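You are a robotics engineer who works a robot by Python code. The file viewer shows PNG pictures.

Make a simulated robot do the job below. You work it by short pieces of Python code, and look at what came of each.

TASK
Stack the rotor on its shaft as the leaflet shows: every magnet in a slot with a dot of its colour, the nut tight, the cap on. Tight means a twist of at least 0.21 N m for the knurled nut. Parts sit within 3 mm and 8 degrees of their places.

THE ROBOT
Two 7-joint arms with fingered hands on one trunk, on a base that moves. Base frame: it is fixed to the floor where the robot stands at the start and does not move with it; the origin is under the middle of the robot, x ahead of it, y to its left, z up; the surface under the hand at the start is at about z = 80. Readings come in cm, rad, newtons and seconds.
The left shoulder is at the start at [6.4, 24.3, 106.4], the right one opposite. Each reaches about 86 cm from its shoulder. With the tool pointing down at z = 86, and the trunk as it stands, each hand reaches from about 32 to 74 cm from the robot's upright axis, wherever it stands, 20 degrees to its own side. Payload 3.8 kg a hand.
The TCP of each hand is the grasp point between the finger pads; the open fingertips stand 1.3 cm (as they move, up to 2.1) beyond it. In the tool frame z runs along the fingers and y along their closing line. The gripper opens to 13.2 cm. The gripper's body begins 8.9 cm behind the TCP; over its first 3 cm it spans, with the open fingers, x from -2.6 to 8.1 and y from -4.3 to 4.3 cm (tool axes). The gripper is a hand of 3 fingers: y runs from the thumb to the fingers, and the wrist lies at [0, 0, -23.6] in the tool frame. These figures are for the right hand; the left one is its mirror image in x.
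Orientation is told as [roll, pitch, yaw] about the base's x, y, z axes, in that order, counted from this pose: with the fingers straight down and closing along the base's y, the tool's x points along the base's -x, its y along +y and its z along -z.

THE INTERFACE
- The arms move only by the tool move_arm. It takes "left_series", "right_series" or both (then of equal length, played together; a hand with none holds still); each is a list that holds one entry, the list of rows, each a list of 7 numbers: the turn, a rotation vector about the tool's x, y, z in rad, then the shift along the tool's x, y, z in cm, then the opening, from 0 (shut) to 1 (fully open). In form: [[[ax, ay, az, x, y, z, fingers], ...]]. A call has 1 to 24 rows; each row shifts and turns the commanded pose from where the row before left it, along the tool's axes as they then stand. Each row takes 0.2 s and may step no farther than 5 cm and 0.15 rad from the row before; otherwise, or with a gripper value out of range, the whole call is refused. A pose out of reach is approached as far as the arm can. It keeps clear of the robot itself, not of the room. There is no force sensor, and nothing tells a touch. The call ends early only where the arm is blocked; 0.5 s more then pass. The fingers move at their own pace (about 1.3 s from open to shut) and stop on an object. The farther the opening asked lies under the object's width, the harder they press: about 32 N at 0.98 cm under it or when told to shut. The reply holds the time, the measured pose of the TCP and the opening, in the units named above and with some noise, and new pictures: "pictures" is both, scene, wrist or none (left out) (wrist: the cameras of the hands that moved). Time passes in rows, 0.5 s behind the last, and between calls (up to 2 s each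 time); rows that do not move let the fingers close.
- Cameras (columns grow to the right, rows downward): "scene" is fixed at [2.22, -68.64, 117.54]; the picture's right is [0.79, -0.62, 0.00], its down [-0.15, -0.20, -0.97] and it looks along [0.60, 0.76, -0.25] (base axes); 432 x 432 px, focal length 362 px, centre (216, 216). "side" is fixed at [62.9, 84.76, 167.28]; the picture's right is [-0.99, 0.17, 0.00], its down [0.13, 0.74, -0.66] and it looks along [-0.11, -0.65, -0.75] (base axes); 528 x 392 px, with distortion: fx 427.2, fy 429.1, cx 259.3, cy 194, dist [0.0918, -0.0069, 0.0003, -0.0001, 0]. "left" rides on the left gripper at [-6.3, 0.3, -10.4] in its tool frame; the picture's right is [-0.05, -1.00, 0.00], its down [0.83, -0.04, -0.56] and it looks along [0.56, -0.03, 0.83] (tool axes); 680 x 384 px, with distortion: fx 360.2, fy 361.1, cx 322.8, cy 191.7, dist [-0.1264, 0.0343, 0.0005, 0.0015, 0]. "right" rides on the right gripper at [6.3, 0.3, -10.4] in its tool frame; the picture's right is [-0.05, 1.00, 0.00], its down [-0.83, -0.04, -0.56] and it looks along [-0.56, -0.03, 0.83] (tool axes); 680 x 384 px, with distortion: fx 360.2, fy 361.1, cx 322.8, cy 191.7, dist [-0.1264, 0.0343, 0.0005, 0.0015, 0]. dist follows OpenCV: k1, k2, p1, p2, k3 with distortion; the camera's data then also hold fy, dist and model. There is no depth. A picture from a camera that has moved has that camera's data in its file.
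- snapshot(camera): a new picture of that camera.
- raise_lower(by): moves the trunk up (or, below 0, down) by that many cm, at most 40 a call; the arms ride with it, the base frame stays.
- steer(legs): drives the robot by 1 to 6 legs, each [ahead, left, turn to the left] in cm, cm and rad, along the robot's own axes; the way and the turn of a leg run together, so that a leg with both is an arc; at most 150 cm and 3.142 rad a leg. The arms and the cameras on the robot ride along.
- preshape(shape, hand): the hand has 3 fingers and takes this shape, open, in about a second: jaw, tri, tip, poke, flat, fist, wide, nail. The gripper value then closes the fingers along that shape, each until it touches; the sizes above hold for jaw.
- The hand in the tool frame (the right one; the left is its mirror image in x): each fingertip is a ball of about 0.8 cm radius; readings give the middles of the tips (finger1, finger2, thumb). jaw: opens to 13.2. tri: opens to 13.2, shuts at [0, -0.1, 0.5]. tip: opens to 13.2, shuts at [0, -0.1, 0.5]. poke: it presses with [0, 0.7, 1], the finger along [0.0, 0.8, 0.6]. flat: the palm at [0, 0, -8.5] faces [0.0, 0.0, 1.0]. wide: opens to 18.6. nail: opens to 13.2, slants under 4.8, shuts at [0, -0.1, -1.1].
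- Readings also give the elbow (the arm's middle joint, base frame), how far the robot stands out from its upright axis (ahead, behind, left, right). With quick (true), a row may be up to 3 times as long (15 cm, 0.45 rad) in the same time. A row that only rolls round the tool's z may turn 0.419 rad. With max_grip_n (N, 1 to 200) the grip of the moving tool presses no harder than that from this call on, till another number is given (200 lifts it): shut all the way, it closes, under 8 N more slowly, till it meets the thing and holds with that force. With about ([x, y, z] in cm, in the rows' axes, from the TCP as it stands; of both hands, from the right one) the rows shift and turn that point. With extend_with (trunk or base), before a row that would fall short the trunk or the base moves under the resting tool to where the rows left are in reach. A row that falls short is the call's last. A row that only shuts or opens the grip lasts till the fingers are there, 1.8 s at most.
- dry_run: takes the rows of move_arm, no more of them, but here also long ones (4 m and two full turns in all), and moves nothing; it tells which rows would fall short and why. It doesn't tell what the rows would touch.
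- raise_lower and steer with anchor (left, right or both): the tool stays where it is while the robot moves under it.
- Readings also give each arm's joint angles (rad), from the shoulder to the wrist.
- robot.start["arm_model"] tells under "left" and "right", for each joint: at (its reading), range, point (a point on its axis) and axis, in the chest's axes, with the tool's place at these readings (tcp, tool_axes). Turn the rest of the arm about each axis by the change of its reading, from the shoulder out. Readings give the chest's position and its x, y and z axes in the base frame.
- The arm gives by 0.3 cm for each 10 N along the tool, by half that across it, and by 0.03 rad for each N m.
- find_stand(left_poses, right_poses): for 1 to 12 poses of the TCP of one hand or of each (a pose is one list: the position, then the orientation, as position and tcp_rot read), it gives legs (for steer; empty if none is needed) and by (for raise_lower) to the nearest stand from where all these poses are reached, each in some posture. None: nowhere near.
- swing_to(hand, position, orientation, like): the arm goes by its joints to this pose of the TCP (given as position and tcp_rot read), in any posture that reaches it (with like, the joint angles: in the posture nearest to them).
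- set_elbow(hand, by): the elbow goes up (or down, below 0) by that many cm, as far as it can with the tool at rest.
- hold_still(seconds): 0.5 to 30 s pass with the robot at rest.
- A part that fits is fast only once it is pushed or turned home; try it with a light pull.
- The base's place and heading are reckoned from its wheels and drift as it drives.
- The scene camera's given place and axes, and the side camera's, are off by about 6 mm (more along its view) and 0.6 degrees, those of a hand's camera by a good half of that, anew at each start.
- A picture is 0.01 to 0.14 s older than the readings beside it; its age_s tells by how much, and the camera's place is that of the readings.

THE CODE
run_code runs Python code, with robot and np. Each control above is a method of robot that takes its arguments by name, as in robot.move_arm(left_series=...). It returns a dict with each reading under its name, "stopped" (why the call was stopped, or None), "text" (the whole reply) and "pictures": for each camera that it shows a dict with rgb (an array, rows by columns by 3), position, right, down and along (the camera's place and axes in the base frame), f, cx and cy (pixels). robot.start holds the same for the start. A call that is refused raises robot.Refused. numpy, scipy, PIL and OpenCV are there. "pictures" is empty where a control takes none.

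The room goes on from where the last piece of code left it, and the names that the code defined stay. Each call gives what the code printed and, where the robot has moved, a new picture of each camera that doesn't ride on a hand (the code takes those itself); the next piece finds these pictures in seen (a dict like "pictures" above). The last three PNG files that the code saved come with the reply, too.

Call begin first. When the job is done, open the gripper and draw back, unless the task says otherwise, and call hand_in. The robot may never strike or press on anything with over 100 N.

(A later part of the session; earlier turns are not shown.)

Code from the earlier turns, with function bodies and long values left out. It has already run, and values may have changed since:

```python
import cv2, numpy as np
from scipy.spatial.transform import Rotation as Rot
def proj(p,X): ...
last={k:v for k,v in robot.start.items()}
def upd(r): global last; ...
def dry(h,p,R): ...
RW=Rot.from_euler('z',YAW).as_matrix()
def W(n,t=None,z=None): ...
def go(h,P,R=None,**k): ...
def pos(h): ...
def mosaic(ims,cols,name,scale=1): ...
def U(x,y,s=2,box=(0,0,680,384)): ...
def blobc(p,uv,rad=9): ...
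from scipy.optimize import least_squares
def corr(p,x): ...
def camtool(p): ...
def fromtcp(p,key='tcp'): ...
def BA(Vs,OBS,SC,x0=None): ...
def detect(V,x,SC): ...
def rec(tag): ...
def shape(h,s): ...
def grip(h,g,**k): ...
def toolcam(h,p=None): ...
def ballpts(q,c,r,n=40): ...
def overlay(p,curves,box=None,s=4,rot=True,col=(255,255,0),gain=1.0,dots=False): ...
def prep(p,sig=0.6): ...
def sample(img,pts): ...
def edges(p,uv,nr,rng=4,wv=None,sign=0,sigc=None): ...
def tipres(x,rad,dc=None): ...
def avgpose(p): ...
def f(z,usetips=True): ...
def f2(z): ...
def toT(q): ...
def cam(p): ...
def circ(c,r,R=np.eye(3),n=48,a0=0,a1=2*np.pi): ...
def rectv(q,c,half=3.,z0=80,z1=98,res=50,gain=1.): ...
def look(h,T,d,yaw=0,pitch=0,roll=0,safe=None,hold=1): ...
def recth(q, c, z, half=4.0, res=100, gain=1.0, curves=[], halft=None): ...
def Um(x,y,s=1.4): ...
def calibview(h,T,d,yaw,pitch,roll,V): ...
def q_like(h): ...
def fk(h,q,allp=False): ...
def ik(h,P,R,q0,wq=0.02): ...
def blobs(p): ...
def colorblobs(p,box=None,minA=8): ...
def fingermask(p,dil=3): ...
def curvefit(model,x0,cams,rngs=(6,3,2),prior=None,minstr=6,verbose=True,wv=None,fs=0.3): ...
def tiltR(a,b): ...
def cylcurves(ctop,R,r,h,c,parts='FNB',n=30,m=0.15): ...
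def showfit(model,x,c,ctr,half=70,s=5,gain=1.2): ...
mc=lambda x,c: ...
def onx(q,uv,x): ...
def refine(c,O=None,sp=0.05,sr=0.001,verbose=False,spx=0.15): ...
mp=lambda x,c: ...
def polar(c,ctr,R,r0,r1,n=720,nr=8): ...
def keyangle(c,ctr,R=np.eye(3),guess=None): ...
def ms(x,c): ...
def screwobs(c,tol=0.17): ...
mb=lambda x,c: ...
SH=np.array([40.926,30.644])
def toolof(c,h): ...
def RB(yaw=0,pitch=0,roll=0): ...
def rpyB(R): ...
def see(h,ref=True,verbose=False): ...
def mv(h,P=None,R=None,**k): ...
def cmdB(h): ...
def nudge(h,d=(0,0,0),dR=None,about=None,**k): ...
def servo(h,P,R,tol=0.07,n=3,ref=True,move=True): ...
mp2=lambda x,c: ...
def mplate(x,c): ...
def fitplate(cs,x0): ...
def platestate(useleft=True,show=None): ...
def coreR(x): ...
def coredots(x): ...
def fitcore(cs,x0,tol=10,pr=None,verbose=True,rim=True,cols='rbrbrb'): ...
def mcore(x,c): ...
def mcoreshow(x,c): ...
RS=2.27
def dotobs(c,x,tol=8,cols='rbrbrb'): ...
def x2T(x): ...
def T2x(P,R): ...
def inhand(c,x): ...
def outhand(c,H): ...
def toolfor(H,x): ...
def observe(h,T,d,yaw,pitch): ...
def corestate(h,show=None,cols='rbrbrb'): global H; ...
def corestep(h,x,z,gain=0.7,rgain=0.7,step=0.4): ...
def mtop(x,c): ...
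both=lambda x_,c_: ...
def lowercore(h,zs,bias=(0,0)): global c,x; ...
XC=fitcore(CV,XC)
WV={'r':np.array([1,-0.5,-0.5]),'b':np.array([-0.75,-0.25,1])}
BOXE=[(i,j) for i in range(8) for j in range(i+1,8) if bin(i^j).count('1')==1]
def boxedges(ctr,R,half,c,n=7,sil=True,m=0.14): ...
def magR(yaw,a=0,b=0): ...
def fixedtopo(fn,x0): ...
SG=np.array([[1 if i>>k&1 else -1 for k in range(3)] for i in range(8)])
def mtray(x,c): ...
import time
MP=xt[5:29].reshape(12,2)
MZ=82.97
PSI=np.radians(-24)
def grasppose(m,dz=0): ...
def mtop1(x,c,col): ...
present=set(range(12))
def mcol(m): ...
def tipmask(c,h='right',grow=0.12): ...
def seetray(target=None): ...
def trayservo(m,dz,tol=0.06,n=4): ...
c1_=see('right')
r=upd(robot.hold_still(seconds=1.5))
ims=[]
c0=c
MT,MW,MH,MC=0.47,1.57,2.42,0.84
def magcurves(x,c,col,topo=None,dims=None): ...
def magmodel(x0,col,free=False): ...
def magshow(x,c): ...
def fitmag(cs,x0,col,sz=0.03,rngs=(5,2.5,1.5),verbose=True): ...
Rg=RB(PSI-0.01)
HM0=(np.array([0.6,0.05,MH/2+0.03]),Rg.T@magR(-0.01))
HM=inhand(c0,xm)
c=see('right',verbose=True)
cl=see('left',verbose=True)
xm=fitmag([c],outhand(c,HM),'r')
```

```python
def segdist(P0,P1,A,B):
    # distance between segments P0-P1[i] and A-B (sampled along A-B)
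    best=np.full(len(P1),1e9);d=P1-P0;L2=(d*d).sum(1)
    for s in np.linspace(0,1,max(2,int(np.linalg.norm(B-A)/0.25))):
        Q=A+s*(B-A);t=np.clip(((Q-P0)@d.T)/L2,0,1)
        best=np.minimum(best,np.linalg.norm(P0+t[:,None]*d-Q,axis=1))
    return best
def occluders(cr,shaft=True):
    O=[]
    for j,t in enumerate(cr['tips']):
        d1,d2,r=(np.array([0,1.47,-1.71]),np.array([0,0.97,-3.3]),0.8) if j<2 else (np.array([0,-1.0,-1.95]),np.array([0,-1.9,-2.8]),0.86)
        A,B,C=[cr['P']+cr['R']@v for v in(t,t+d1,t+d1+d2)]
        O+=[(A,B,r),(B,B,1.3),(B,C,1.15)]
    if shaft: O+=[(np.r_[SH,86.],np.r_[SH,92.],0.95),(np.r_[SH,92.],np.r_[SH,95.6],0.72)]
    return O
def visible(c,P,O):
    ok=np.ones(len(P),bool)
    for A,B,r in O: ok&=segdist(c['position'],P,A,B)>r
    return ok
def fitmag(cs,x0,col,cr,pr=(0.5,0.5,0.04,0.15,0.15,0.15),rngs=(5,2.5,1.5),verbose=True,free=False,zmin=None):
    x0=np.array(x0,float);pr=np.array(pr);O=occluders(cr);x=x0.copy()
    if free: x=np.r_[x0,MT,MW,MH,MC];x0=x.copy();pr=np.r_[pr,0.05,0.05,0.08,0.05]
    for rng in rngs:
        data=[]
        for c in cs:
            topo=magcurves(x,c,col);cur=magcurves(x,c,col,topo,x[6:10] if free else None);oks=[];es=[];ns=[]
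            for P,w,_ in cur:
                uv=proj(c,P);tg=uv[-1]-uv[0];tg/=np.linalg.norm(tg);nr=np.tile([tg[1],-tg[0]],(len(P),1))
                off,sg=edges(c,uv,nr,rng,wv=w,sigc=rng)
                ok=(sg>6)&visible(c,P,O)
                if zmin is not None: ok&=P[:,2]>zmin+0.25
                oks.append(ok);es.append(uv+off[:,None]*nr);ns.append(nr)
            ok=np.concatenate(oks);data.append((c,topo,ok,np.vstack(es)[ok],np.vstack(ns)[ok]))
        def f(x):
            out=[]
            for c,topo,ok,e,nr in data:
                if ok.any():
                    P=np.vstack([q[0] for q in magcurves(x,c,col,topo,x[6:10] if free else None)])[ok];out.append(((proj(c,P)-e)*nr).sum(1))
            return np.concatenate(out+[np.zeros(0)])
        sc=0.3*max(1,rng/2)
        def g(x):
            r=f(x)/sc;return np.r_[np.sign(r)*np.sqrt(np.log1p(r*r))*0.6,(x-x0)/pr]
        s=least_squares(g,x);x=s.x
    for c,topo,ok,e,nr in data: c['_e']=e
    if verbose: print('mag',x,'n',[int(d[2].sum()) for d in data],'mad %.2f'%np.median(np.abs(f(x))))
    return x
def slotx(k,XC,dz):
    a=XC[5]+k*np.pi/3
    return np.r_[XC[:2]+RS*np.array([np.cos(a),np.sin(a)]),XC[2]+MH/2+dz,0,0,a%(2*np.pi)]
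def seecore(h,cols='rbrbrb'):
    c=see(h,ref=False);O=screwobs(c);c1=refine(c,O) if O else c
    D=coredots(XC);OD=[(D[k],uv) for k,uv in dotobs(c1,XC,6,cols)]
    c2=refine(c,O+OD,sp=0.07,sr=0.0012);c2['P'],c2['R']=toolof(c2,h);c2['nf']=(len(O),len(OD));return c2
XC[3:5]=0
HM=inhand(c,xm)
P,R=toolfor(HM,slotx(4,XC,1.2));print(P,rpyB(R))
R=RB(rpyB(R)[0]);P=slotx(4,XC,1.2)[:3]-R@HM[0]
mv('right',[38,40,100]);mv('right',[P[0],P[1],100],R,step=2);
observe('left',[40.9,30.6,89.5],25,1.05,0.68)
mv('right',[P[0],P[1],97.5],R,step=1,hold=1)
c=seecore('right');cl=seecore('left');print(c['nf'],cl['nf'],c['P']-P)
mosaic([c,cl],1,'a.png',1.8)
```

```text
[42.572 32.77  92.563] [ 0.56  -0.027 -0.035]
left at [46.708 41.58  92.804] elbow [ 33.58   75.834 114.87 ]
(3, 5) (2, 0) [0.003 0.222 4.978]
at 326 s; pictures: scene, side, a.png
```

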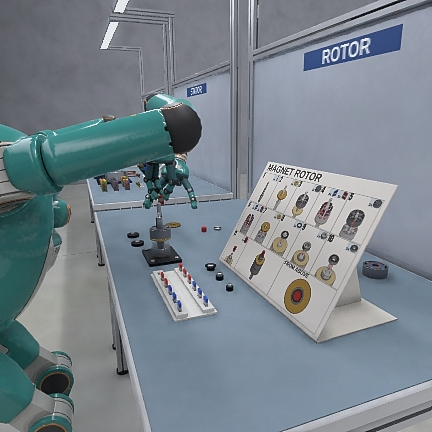

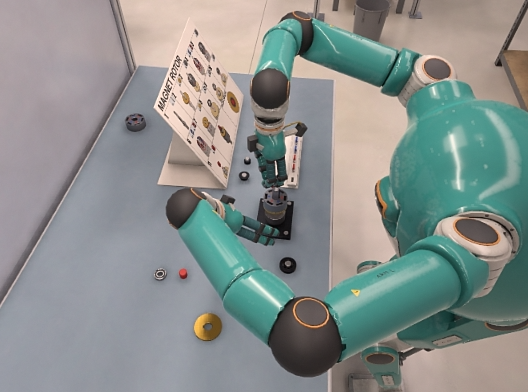

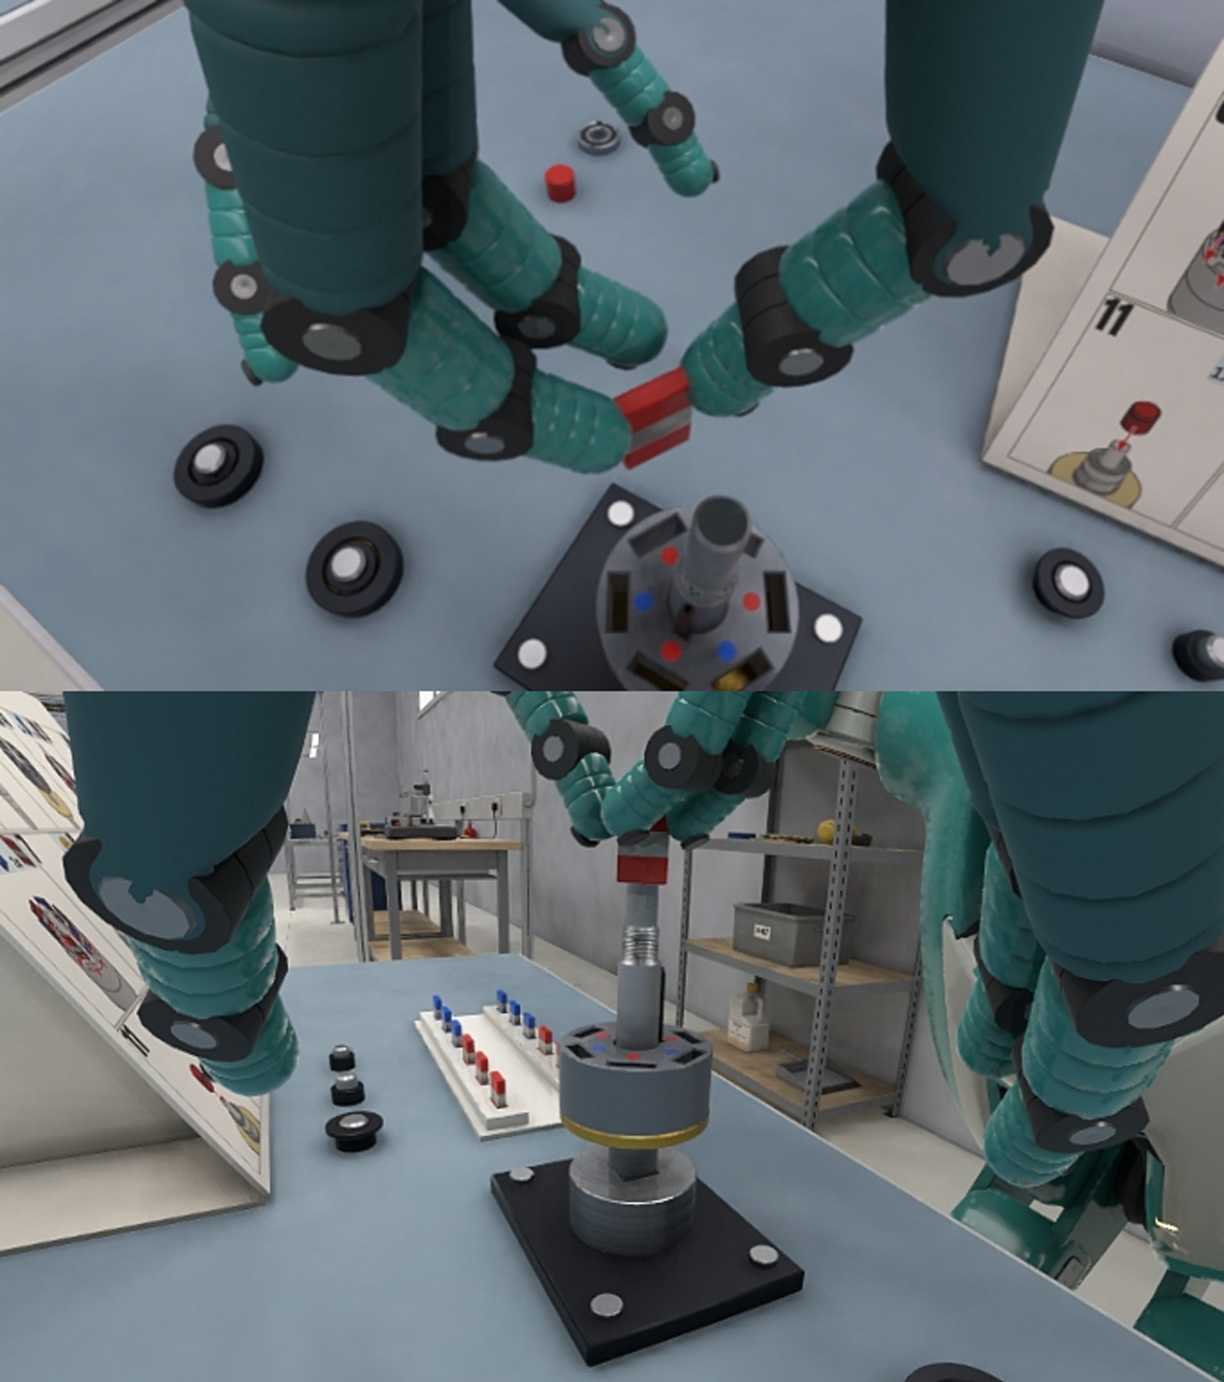

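```python
def refine2(c,O,curves,sp=0.07,sr=0.0012,rngs=(2.5,1.5),occ=None):
    X=np.array([o[0] for o in O]).reshape(-1,3);uv=np.array([o[1] for o in O]).reshape(-1,2);d=np.zeros(6)
    if len(O): d=least_squares(lambda d: np.r_[(proj(corr(c,d),X)-uv).ravel()/0.15,d[:3]/sr,d[3:]/sp],d,loss='soft_l1',f_scale=2).x
    prep(c)
    for rng in rngs:
        c2=corr(c,d);Ps=[];Es=[];Ns=[]
        for P in curves:
            u=proj(c2,P);tg=np.gradient(u,axis=0);tg/=np.linalg.norm(tg,axis=1)[:,None];nr=np.c_[tg[:,1],-tg[:,0]]
            off,sg=edges(c2,u,nr,rng,sigc=rng);ok=sg>7
            if occ is not None: ok&=visible(c2,P,occ)
            Ps.append(P[ok]);Es.append((u+off[:,None]*nr)[ok]);Ns.append(nr[ok])
        Ps,Es,Ns=np.vstack(Ps),np.vstack(Es),np.vstack(Ns)
        def f(d):
            q=corr(c,d);r=((proj(q,Ps)-Es)*Ns).sum(1)/0.35 if len(Ps) else np.zeros(0)
            r2=(proj(q,X)-uv).ravel()/0.15 if len(O) else np.zeros(0)
            return np.r_[np.sign(r)*np.sqrt(np.log1p(r*r))*0.7,np.sign(r2)*np.sqrt(np.log1p(r2*r2/4))*2,d[:3]/sr,d[3:]/sp]
        d=least_squares(f,d).x
    c2=corr(c,d);c2['d']=d;return c2
def seecore(h,cols='rbrbrb',cr=None):
    c=see(h,ref=False);O=screwobs(c);c1=refine(c,O) if O else c
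    D=coredots(XC);OD=[(D[k],uv) for k,uv in dotobs(c1,XC,6,cols)] if h=='right' else []
    cur=cylcurves(XC[:3],np.eye(3),2.92,2.5,c,'FN' if h=='right' else 'FNS',n=30)
    c2=refine2(c,O+OD,cur,occ=occluders(c if h=='right' else cr) if (h=='right' or cr is not None) else None)
    c2['P'],c2['R']=toolof(c2,h);c2['nf']=(len(O),len(OD));return c2
def magerr(xm,k):
    xs_=slotx(k,XC,0);Rs=coreR(xs_);P,R=x2T(xm);bot=P-R[:,2]*MH/2
    e=Rs.T@(bot-(xs_[:3]-[0,0,MH/2]));er=Rot.from_matrix(Rs.T@R).as_rotvec()
    return e,er,bot
def magstate(k,col,left=True,show=None,free=False,tight=False):
    global HM
    c=seecore('right');cs=[c]
    if left or show: cl=seecore('left',cr=c)
    if left: cs.append(cl)
    pr=(0.5,0.5,0.06,0.15,0.15,0.15) if left else (0.15,0.15,0.02,0.03,0.03,0.03)
    xm=fitmag(cs,outhand(c,HM),col,c,pr=pr,verbose=free,free=free,zmin=XC[2],rngs=(4,2,1.5) if left else (3,1.5))[:6]
    HM=inhand(c,xm);e,er,bot=magerr(xm,k)
    print('nf',[q['nf'] for q in cs],'ne',[len(q['_e']) for q in cs],'rad %.3f tan %.3f dz %.2f'%tuple(e),'ang',np.degrees(er).round(1),'| rel',HM[0],'dcmd %.2f'%(cmdB('right')[0]-c['P'])[2])
    if show:
        m=lambda x_,c_: magshow(xm,c_)+mcoreshow(XC,c_)
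        mosaic([showfit(m,xm,q,bot+[0,0,0.5],half=hh,s=ss) for q,hh,ss in ((c,70,6),(cl,42,10))],2,show)
    return xm,c
nudge('right',[0,-0.1,-4.9],step=1,hold=2)
t0=time.time();xm,c=magstate(4,'r',show='a.png',free=True);print(time.time()-t0)
```

```text
mag [42.039 32.59  91.397 -0.036 -0.02   0.999  0.458  1.57   2.414  0.833] n [48, 35] mad 0.06
nf [(2, 4), (2, 0)] ne [48, 35] rad -0.025 tan 0.051 dz 1.31 ang [-2.1  1.2 -1.9] | rel [0.602 0.153 1.202] dcmd 0.00
4.765985488891602
at 328 s; pictures: scene, side, a.png
```

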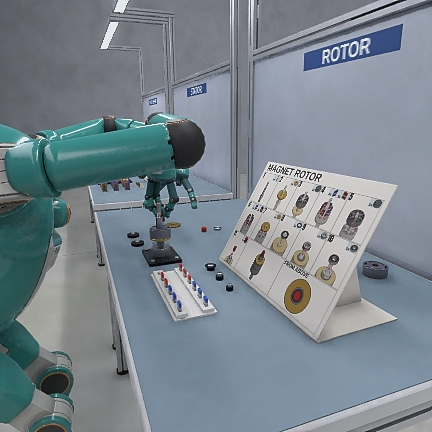

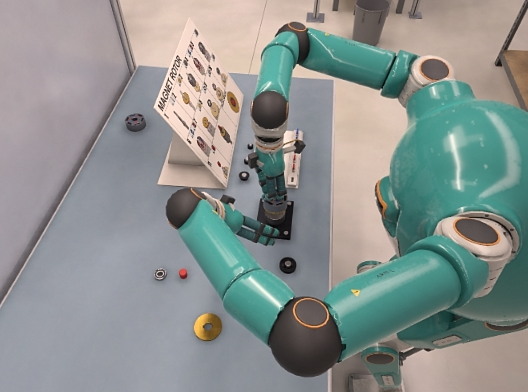

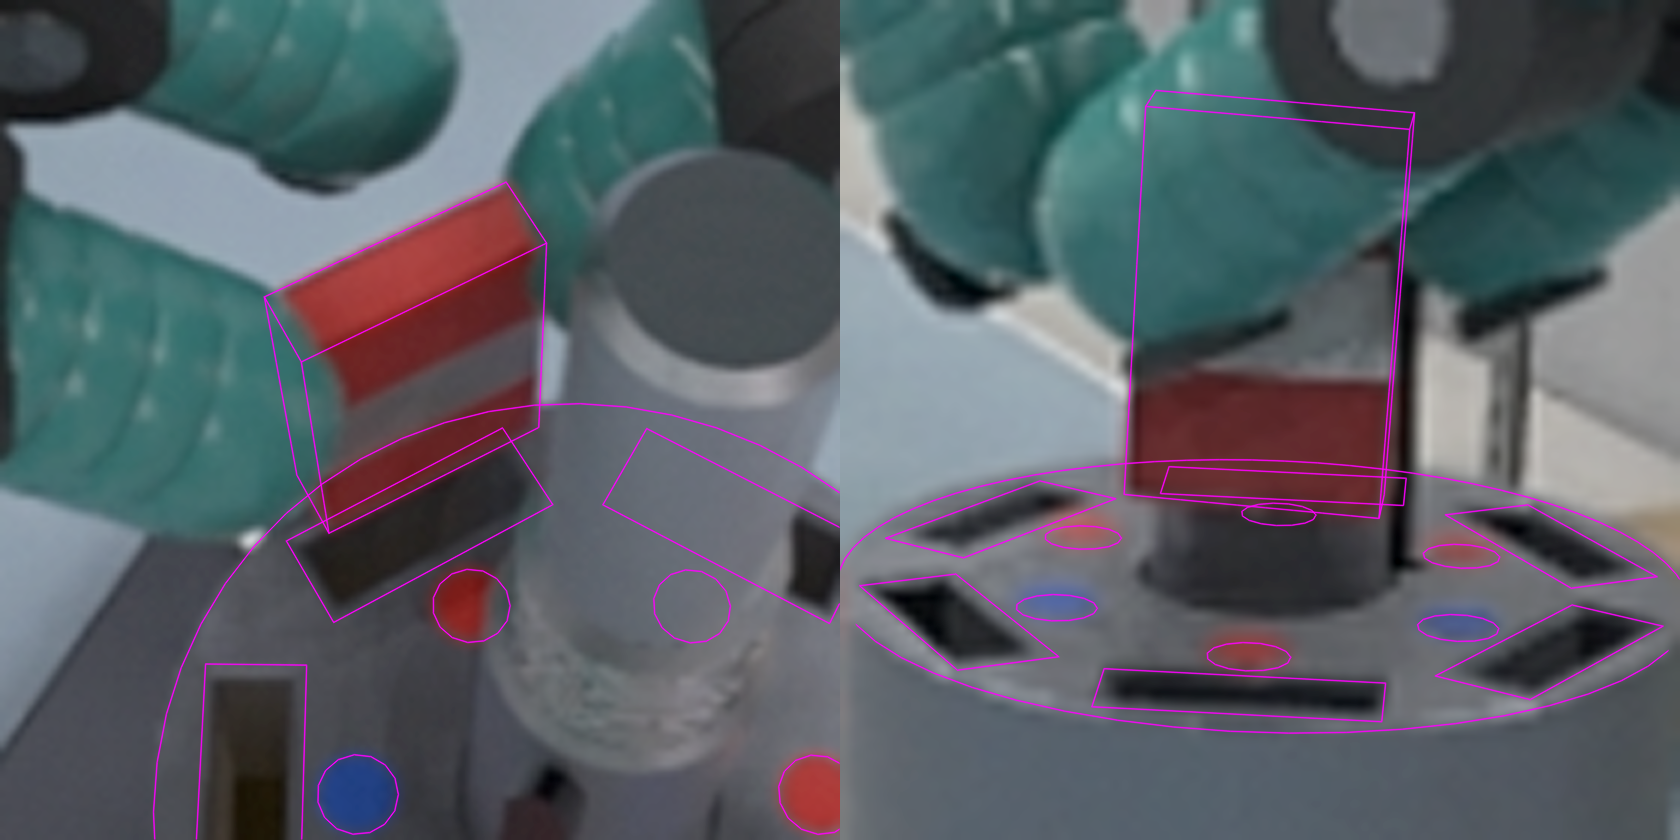

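```python
MT,MW,MH,MC=0.46,1.57,2.41,0.835
def magstep(xm,k,dz,gain=0.8,rgain=0.9,step=0.4,hold=2,dead=0.012):
    e,er,bot=magerr(xm,k);Rs=coreR(slotx(k,XC,0))
    er=np.where(np.abs(er)>dead,er,0)
    d=Rs@np.array([-gain*e[0],-gain*e[1],dz-e[2]])
    nudge('right',d,Rot.from_rotvec(-rgain*(Rs@er)).as_matrix(),about=bot,step=step,astep=0.03,hold=hold)
magstep(xm,4,0.7);xm,c=magstate(4,'r')
magstep(xm,4,0.25);xm,c=magstate(4,'r',show='a.png')
```

```text
nf [(2, 4), (2, 0)] ne [34, 30] rad 0.079 tan -0.029 dz 0.71 ang [ 0.7 -0.1  0.2] | rel [0.609 0.139 1.174] dcmd 0.01
nf [(2, 4), (2, 0)] ne [29, 32] rad -0.030 tan -0.016 dz 0.31 ang [ 0.6 -0.   0.3] | rel [0.606 0.131 1.172] dcmd -0.04
at 329 s; pictures: scene, side, a.png
```

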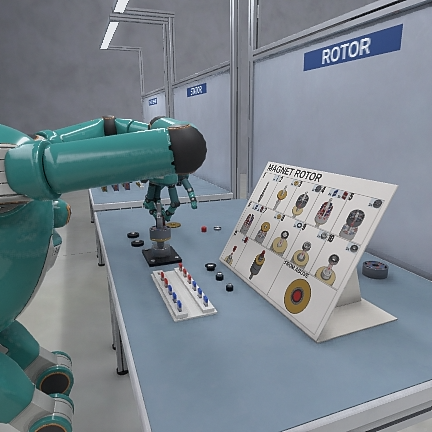

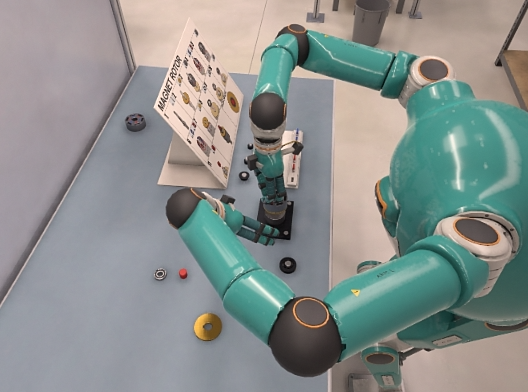

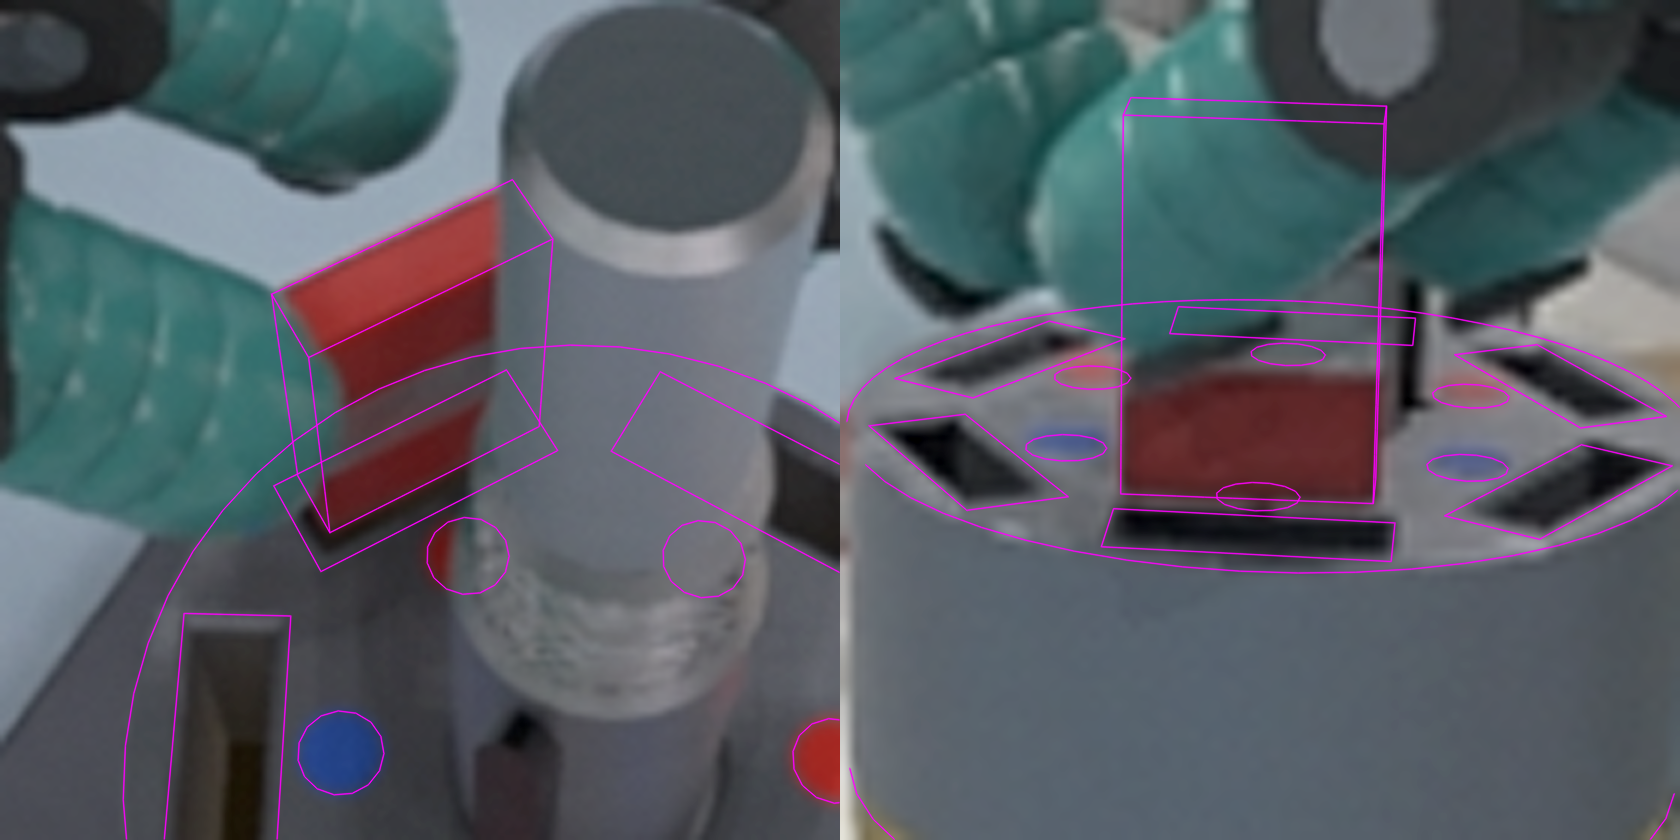

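```python
magstep(xm,4,-0.2,gain=0.6,step=0.15,hold=1);xm,c=magstate(4,'r',left=False)
rel0=HM[0].copy()
if rel0[2]>1.1:
    magstep(xm,4,-0.6,gain=0.3,rgain=0,step=0.15,hold=1);xm,c=magstate(4,'r',left=False)
    if HM[0][2]>1.1: magstep(xm,4,-1.0,gain=0.3,rgain=0,step=0.15,hold=1)
xm,c=magstate(4,'r',left=False,show='a.png')
```

```text
nf [(2, 4)] ne [25] rad 0.020 tan 0.059 dz -0.26 ang [0.5 0.1 0.4] | rel [0.615 0.127 1.173] dcmd 0.02
nf [(2, 4)] ne [16] rad 0.040 tan -0.018 dz -0.61 ang [ 0.4 -0.4  0.5] | rel [0.608 0.131 1.173] dcmd 0.03
nf [(2, 4)] ne [15] rad 0.033 tan -0.039 dz -0.99 ang [ 0.4 -0.1  0.3] | rel [0.61  0.13  1.173] dcmd 0.02
at 333 s; pictures: scene, side, a.png
```

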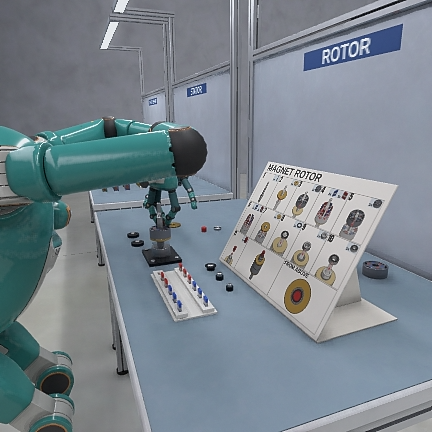

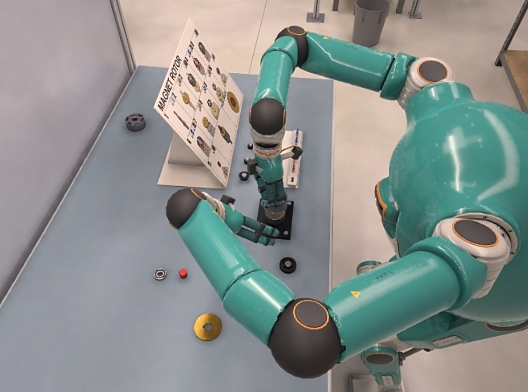

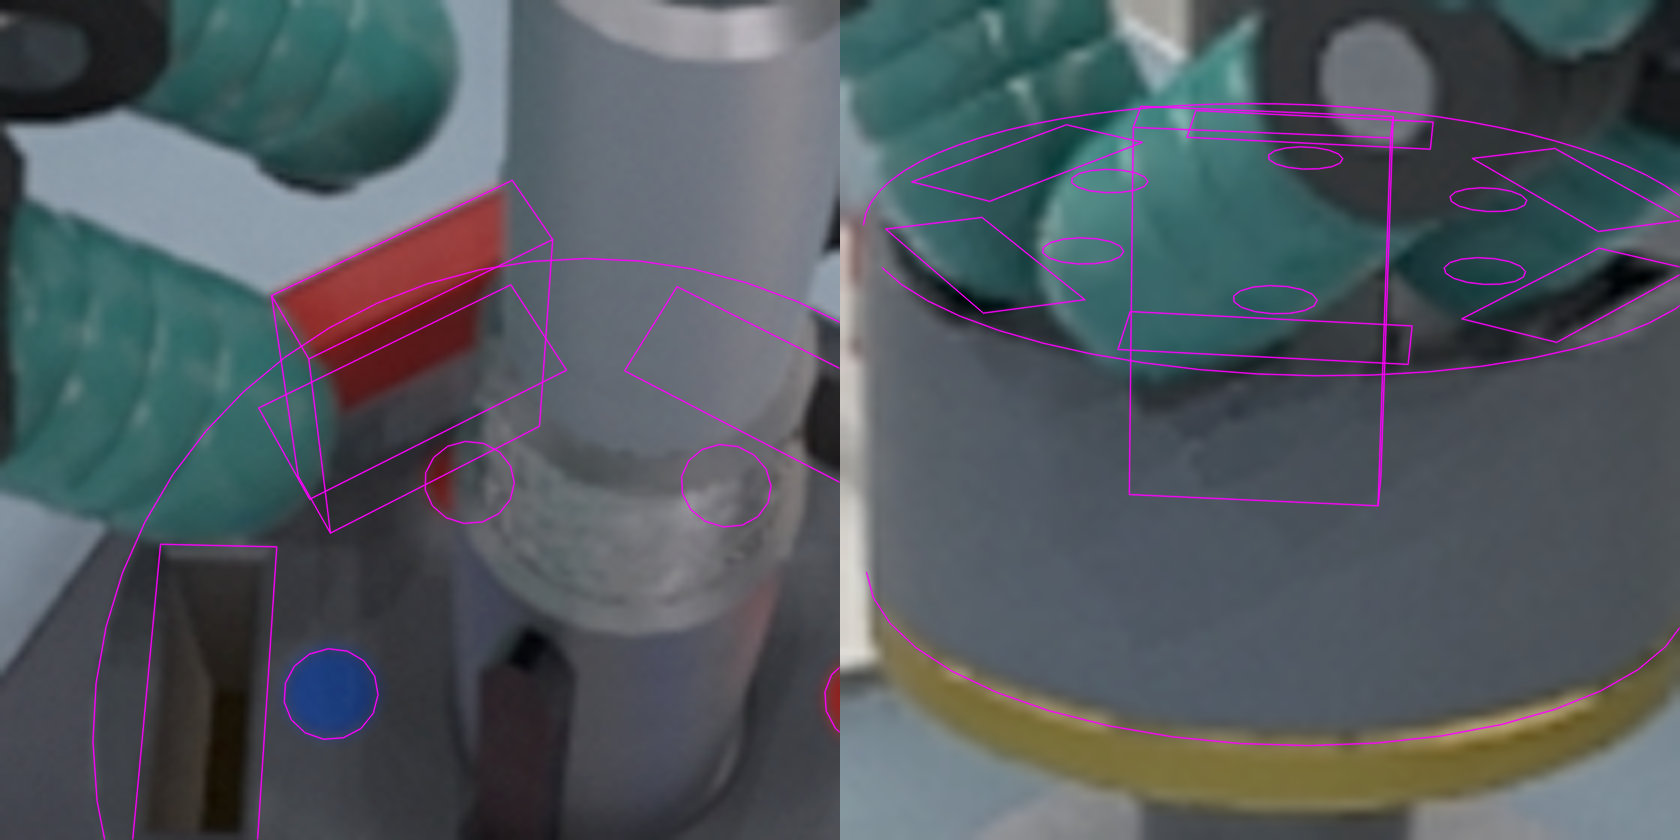

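```python
grip('right',0.17);c1_=seecore('right')
nudge('right',[0,0,3],step=1,hold=1);c2_=seecore('right')
nudge('right',[0,0,7],step=2.5)
mosaic([showfit(lambda x,c:[],None,q,slotx(4,XC,-1.2)[:3],half=80,s=5) for q in (c1_,c2_)],2,'a.png')
```

```text
at 336 s; pictures: scene, side, a.png
```

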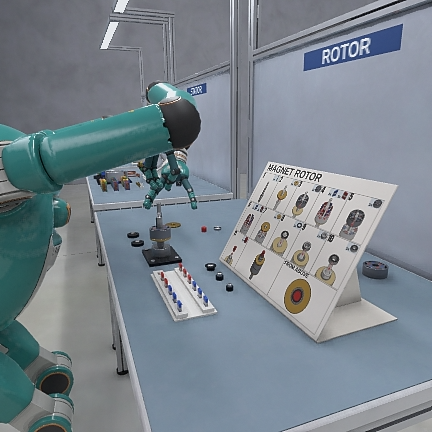

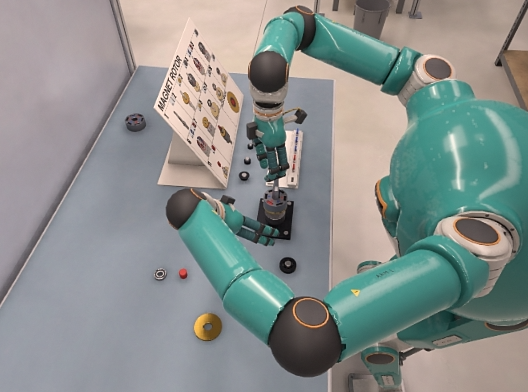

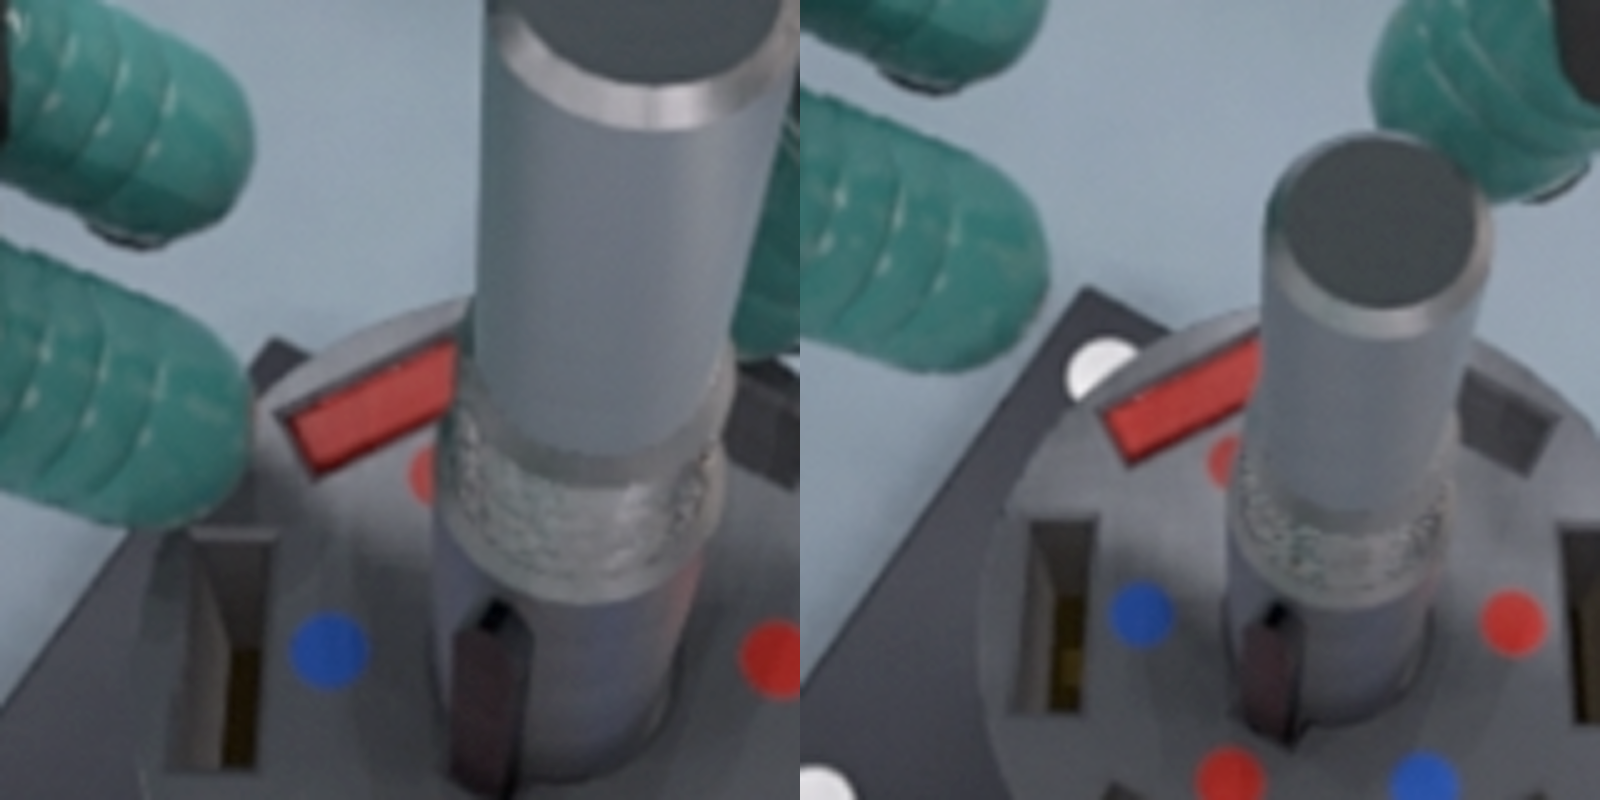

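```python
def yawof(h): return rpyB(cmdB(h)[1])[0]
def yawmove(h,P,yaw,R=None,step=3,astep=0.12,hold=0,y0=None):
    P0,_=cmdB(h);y0=yawof(h) if y0 is None else y0
    n=max(1,int(np.ceil(abs(yaw-y0)/1.6)));P=np.array(P,float)
    for i in range(1,n+1):
        Ri=RB(y0+(yaw-y0)*i/n) if (i<n or R is None) else R
        t=dry(h,W(P0+(P-P0)*i/n),RW@Ri)['text']
        if not t.startswith('every'): raise RuntimeError(t[:400])
        r=mv(h,P0+(P-P0)*i/n,Ri,step=step,astep=astep,hold=hold if i==n else 0)
        if r.get('stopped'): raise RuntimeError('stopped')
def grasppose(m,dz=0):
    R=RB(PSI-0.01);return np.r_[MP[m],MZ+0.02+dz]-R@np.array([0.6,0.08,0]),R
def pick(m,show='a.png'):
    global HM
    P,R=grasppose(m,0)
    if pos('right')[2]<99.5: mv('right',[*pos('right')[:2],100],step=2.5)
    yawmove('right',[P[0],min(P[1]+3,19),100],PSI-0.01)
    grip('right',0.25,max_grip_n=5);grip('right',0.15)
    mv('right',P+[0,0,9],R,step=3);mv('right',P+[0,0,3],R,step=2,hold=1)
    trayservo(m,1.5,tol=0.1);c=trayservo(m,0,n=5)
    e=P-c['P']
    if np.abs(e[:2]).max()>0.1: raise RuntimeError('not aligned')
    tips=np.array(last['right_fingertips'])
    grip('right',0.0,max_grip_n=4);upd(robot.hold_still(seconds=1.2))
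    HM=(c['R'].T@(np.r_[MP[m],MZ-MH/2]-c['P']),c['R'].T@magR(-0.01))
    nudge('right',[0,0,1.4],step=0.2);nudge('right',[0,0,1.6],step=0.5,hold=1)
    present.discard(m)
    c2=see('right');xm=fitmag([c2],outhand(c2,HM),mcol(m),c2,pr=(0.2,0.2,0.03,0.05,0.05,0.06),verbose=False);HM=inhand(c2,xm)
    print('picked',m,'w',last['right_width'],last['right_fingertips'],'rel',HM[0],'ang',np.degrees(xm[3:5]).round(1),np.degrees((xm[5]+np.pi)%(2*np.pi)-np.pi).round(1),'ne',len(c2['_e']))
    if show: mosaic([showfit(lambda x,c:[],xm,c,np.r_[MP[m],MZ-1],half=60,s=6),showfit(magshow,xm,c2,xm[:3],half=60,s=6)],2,show)
    return len(c2['_e'])
def carry(k,col,show='b.png'):
    xs_=slotx(k,XC,1.3);P,R=toolfor(HM,xs_);yaw=rpyB(R)[0]
    R=RB(yaw);P=xs_[:3]-R@HM[0]
    p0=pos('right');mv('right',[p0[0],p0[1],100.5],step=2.5)
    yawmove('right',[P[0],P[1],100.5],yaw,step=2.5,astep=0.1,hold=1)
    c=seecore('right');e=P-c['P'];print('at top err',e[:2],'q',last['right_joint angles'])
    nudge('right',[e[0],e[1],max(e[2]+2.5,-8)],step=1.2,hold=1)
    c=seecore('right');e=P-c['P'];nudge('right',e,step=0.8,hold=2)
    return magstate(k,col,show=show)
pick(1)
xm,c=carry(2,'r')
```

```text
tray err [-0.06   0.021 -0.035] sh [ 0.056 -0.009 -0.036] it 1
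DEV [0.308 0.272 0.008] 0.00871725419364168 .381, -1.318, 2.347, 1.58, -1.414, 0.244]
right_elbow: [23.76, -22.78, 111.37]
right joints allow a turn about the tool's z of: [2.618, -3.142]
trunk travel left (down, up): [-37.3, 10.8]
robot x, y, heading: [8.79, 31.1, -0.287]
stands out: [60.5, 28.0, 50.3, 55.0]
chest position: [12.89, 30.32, 107.66]
chest axes: [[0.8578, -0.2516, -0.4482], [0.2814, 0.9596, -0.0001], [0.4302, -0.1261, 0.8939]]
tray err [-0.001 -0.012 -0.056] sh [ 0.1    0.048 -0.08 ] it 1
picked 1 w 0.8 [[1.21, 1.36, 0.55], [-1.17, 0.43, 0.37], [-0.07, -1.38, 0.43]] rel [0.602 0.091 1.287] ang [-3.1 -0. ] 0.2 ne 62
at top err [ 0.098 -0.142] q [2.351, 0.953, -1.326, 1.888, 1.998, -1.621, 1.395]
nf [(0, 5), (2, 0)] ne [52, 62] rad -0.107 tan 0.115 dz 1.57 ang [-1.6  0.3  0.9] | rel [0.726 0.141 1.08 ] dcmd 0.08
at 356 s; pictures: scene, side, a.png, b.png
```

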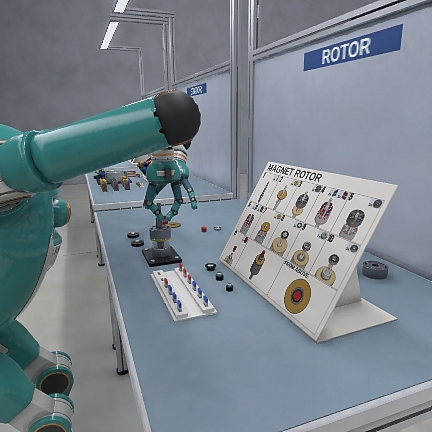

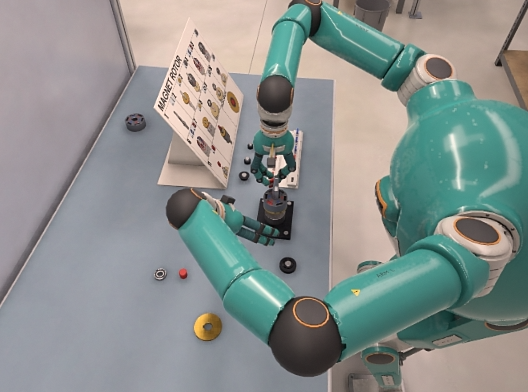

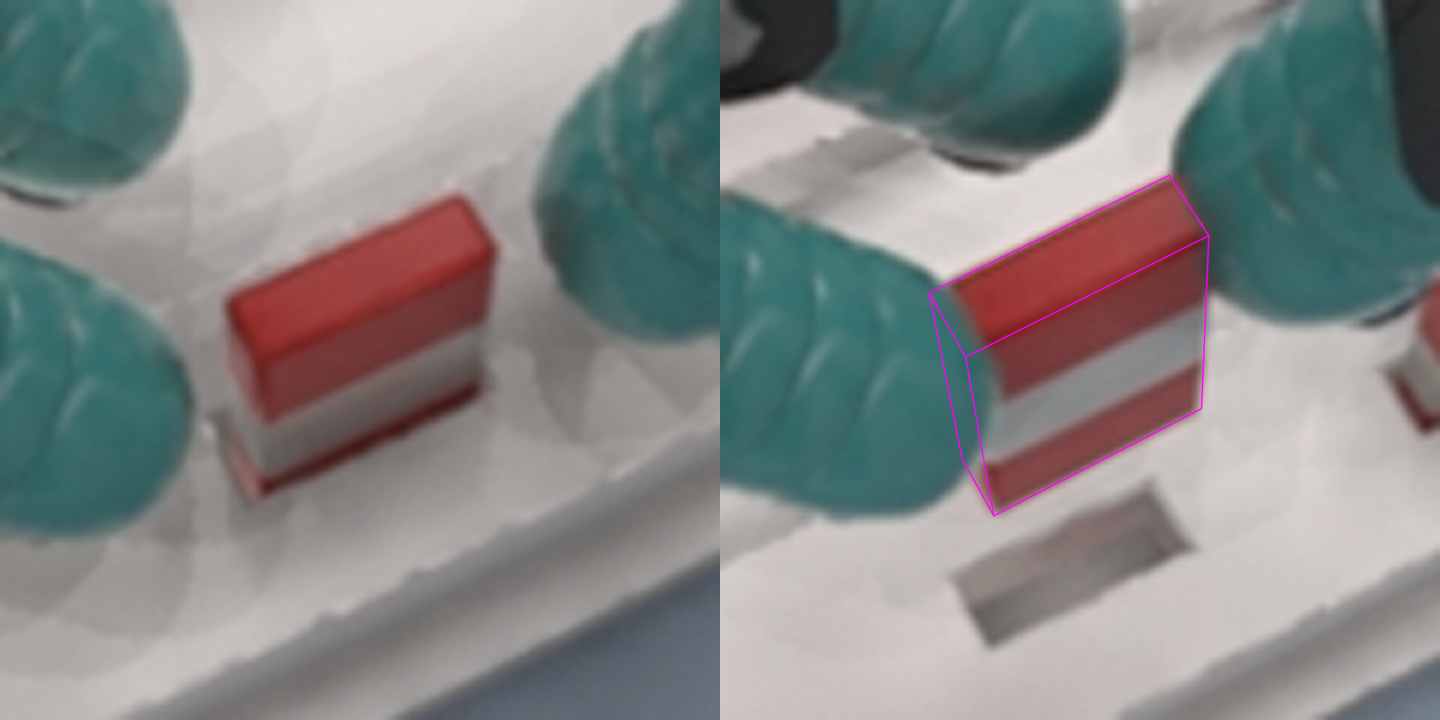

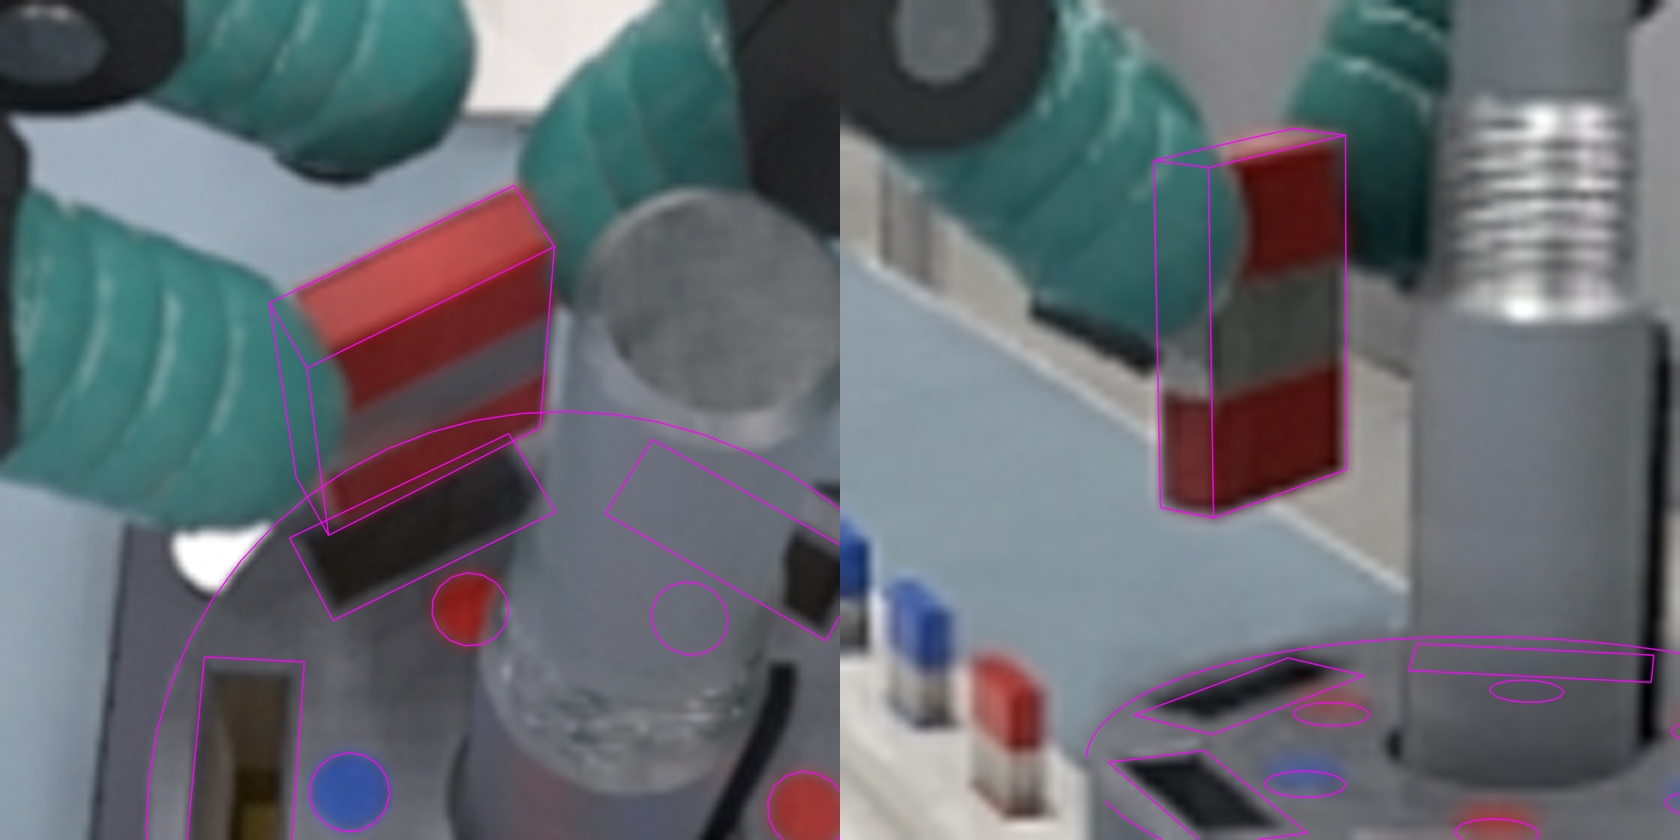

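```python
_mc=magcurves
def magcurves(x,c,col,topo=None,dims=None):
    if topo is None:
        return [(t[0],t[1],t[2],t[3],t[3]==2) if t[0]=='s' else t for t in _mc(x,c,col)]
    return _mc(x,c,col,topo,dims)
def seecore(h,cols='rbrbrb',cr=None):
    c=see(h,ref=False);O=screwobs(c);c1=refine(c,O) if O else c
    D=coredots(XC);OD=[(D[k],uv) for k,uv in dotobs(c1,XC,6,cols)] if h=='right' else []
    cur=cylcurves(XC[:3]-[0,0,0.05*(h=='left')],np.eye(3),2.92,2.45,c,'FN' if h=='right' else 'FNS',n=30)
    c2=refine2(c,O+OD,cur,occ=occluders(c if h=='right' else cr) if (h=='right' or cr is not None) else None)
    c2['P'],c2['R']=toolof(c2,h);c2['nf']=(len(O),len(OD));return c2
def insert(k,col,xm,left=True,show='c.png'):
    magstep(xm,k,0.7);xm,c=magstate(k,col,left)
    for i in range(5):
        magstep(xm,k,0.25,gain=0.7);xm,c=magstate(k,col,left)
        e,er,_=magerr(xm,k)
        if np.abs(e[:2]).max()<0.05 and np.abs(er).max()<0.03 and e[2]<0.4: break
    else: raise RuntimeError('no alignment')
    c_al=c;xm_al=xm
    rel0=HM[0].copy();R0_=HM[1].copy()
    for dz,g in ((-0.2,0.5),(-0.55,0.3),(-0.95,0.3)):
        magstep(xm,k,dz,gain=g,rgain=0,step=0.15,hold=1);xm,c=magstate(k,col,left=False)
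        dr=np.linalg.norm(Rot.from_matrix(HM[1]@R0_.T).as_rotvec())
        if np.linalg.norm(HM[0]-rel0)>0.11 or dr>0.07 or magerr(xm,k)[0][2]>dz+0.2:
            magstate(k,col,left=False,show=show);print('SLIP?',HM[0]-rel0,dr);return False
    c_in=c
    grip('right',0.17);c1_=see('right')
    nudge('right',[0,0,3],step=1);nudge('right',[0,0,7.5],step=2.5,hold=1);c2_=see('right')
    ctr=slotx(k,XC,-1.2)[:3]
    mosaic([showfit(magshow,xm_al,c_al,ctr,half=60,s=5),showfit(magshow,xm,c_in,ctr,half=60,s=5),showfit(lambda x,c:[],None,c1_,ctr,half=60,s=5)],3,show)
    return True
insert(2,'r',xm)
```

```text
nf [(0, 4), (2, 0)] ne [43, 64] rad 0.050 tan -0.148 dz 0.67 ang [-0.7  0.2 -0.2] | rel [0.672 0.094 1.135] dcmd 0.05
nf [(0, 4), (2, 0)] ne [41, 64] rad -0.036 tan -0.013 dz 0.29 ang [0.9 0.3 0.1] | rel [0.668 0.086 1.136] dcmd 0.01
nf [(0, 4)] ne [29] rad -0.031 tan 0.005 dz -0.31 ang [ 1.   0.7 -0.1] | rel [0.674 0.084 1.136] dcmd 0.13
nf [(0, 4)] ne [29] rad -0.032 tan 0.009 dz -0.47 ang [ 1.1  0.7 -0.1] | rel [0.673 0.084 1.137] dcmd 0.05
nf [(0, 4)] ne [22] rad 0.006 tan 0.068 dz -0.95 ang [ 1.1  1.1 -0. ] | rel [0.681 0.08  1.137] dcmd 0.05
at 365 s; pictures: scene, side, c.png
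```

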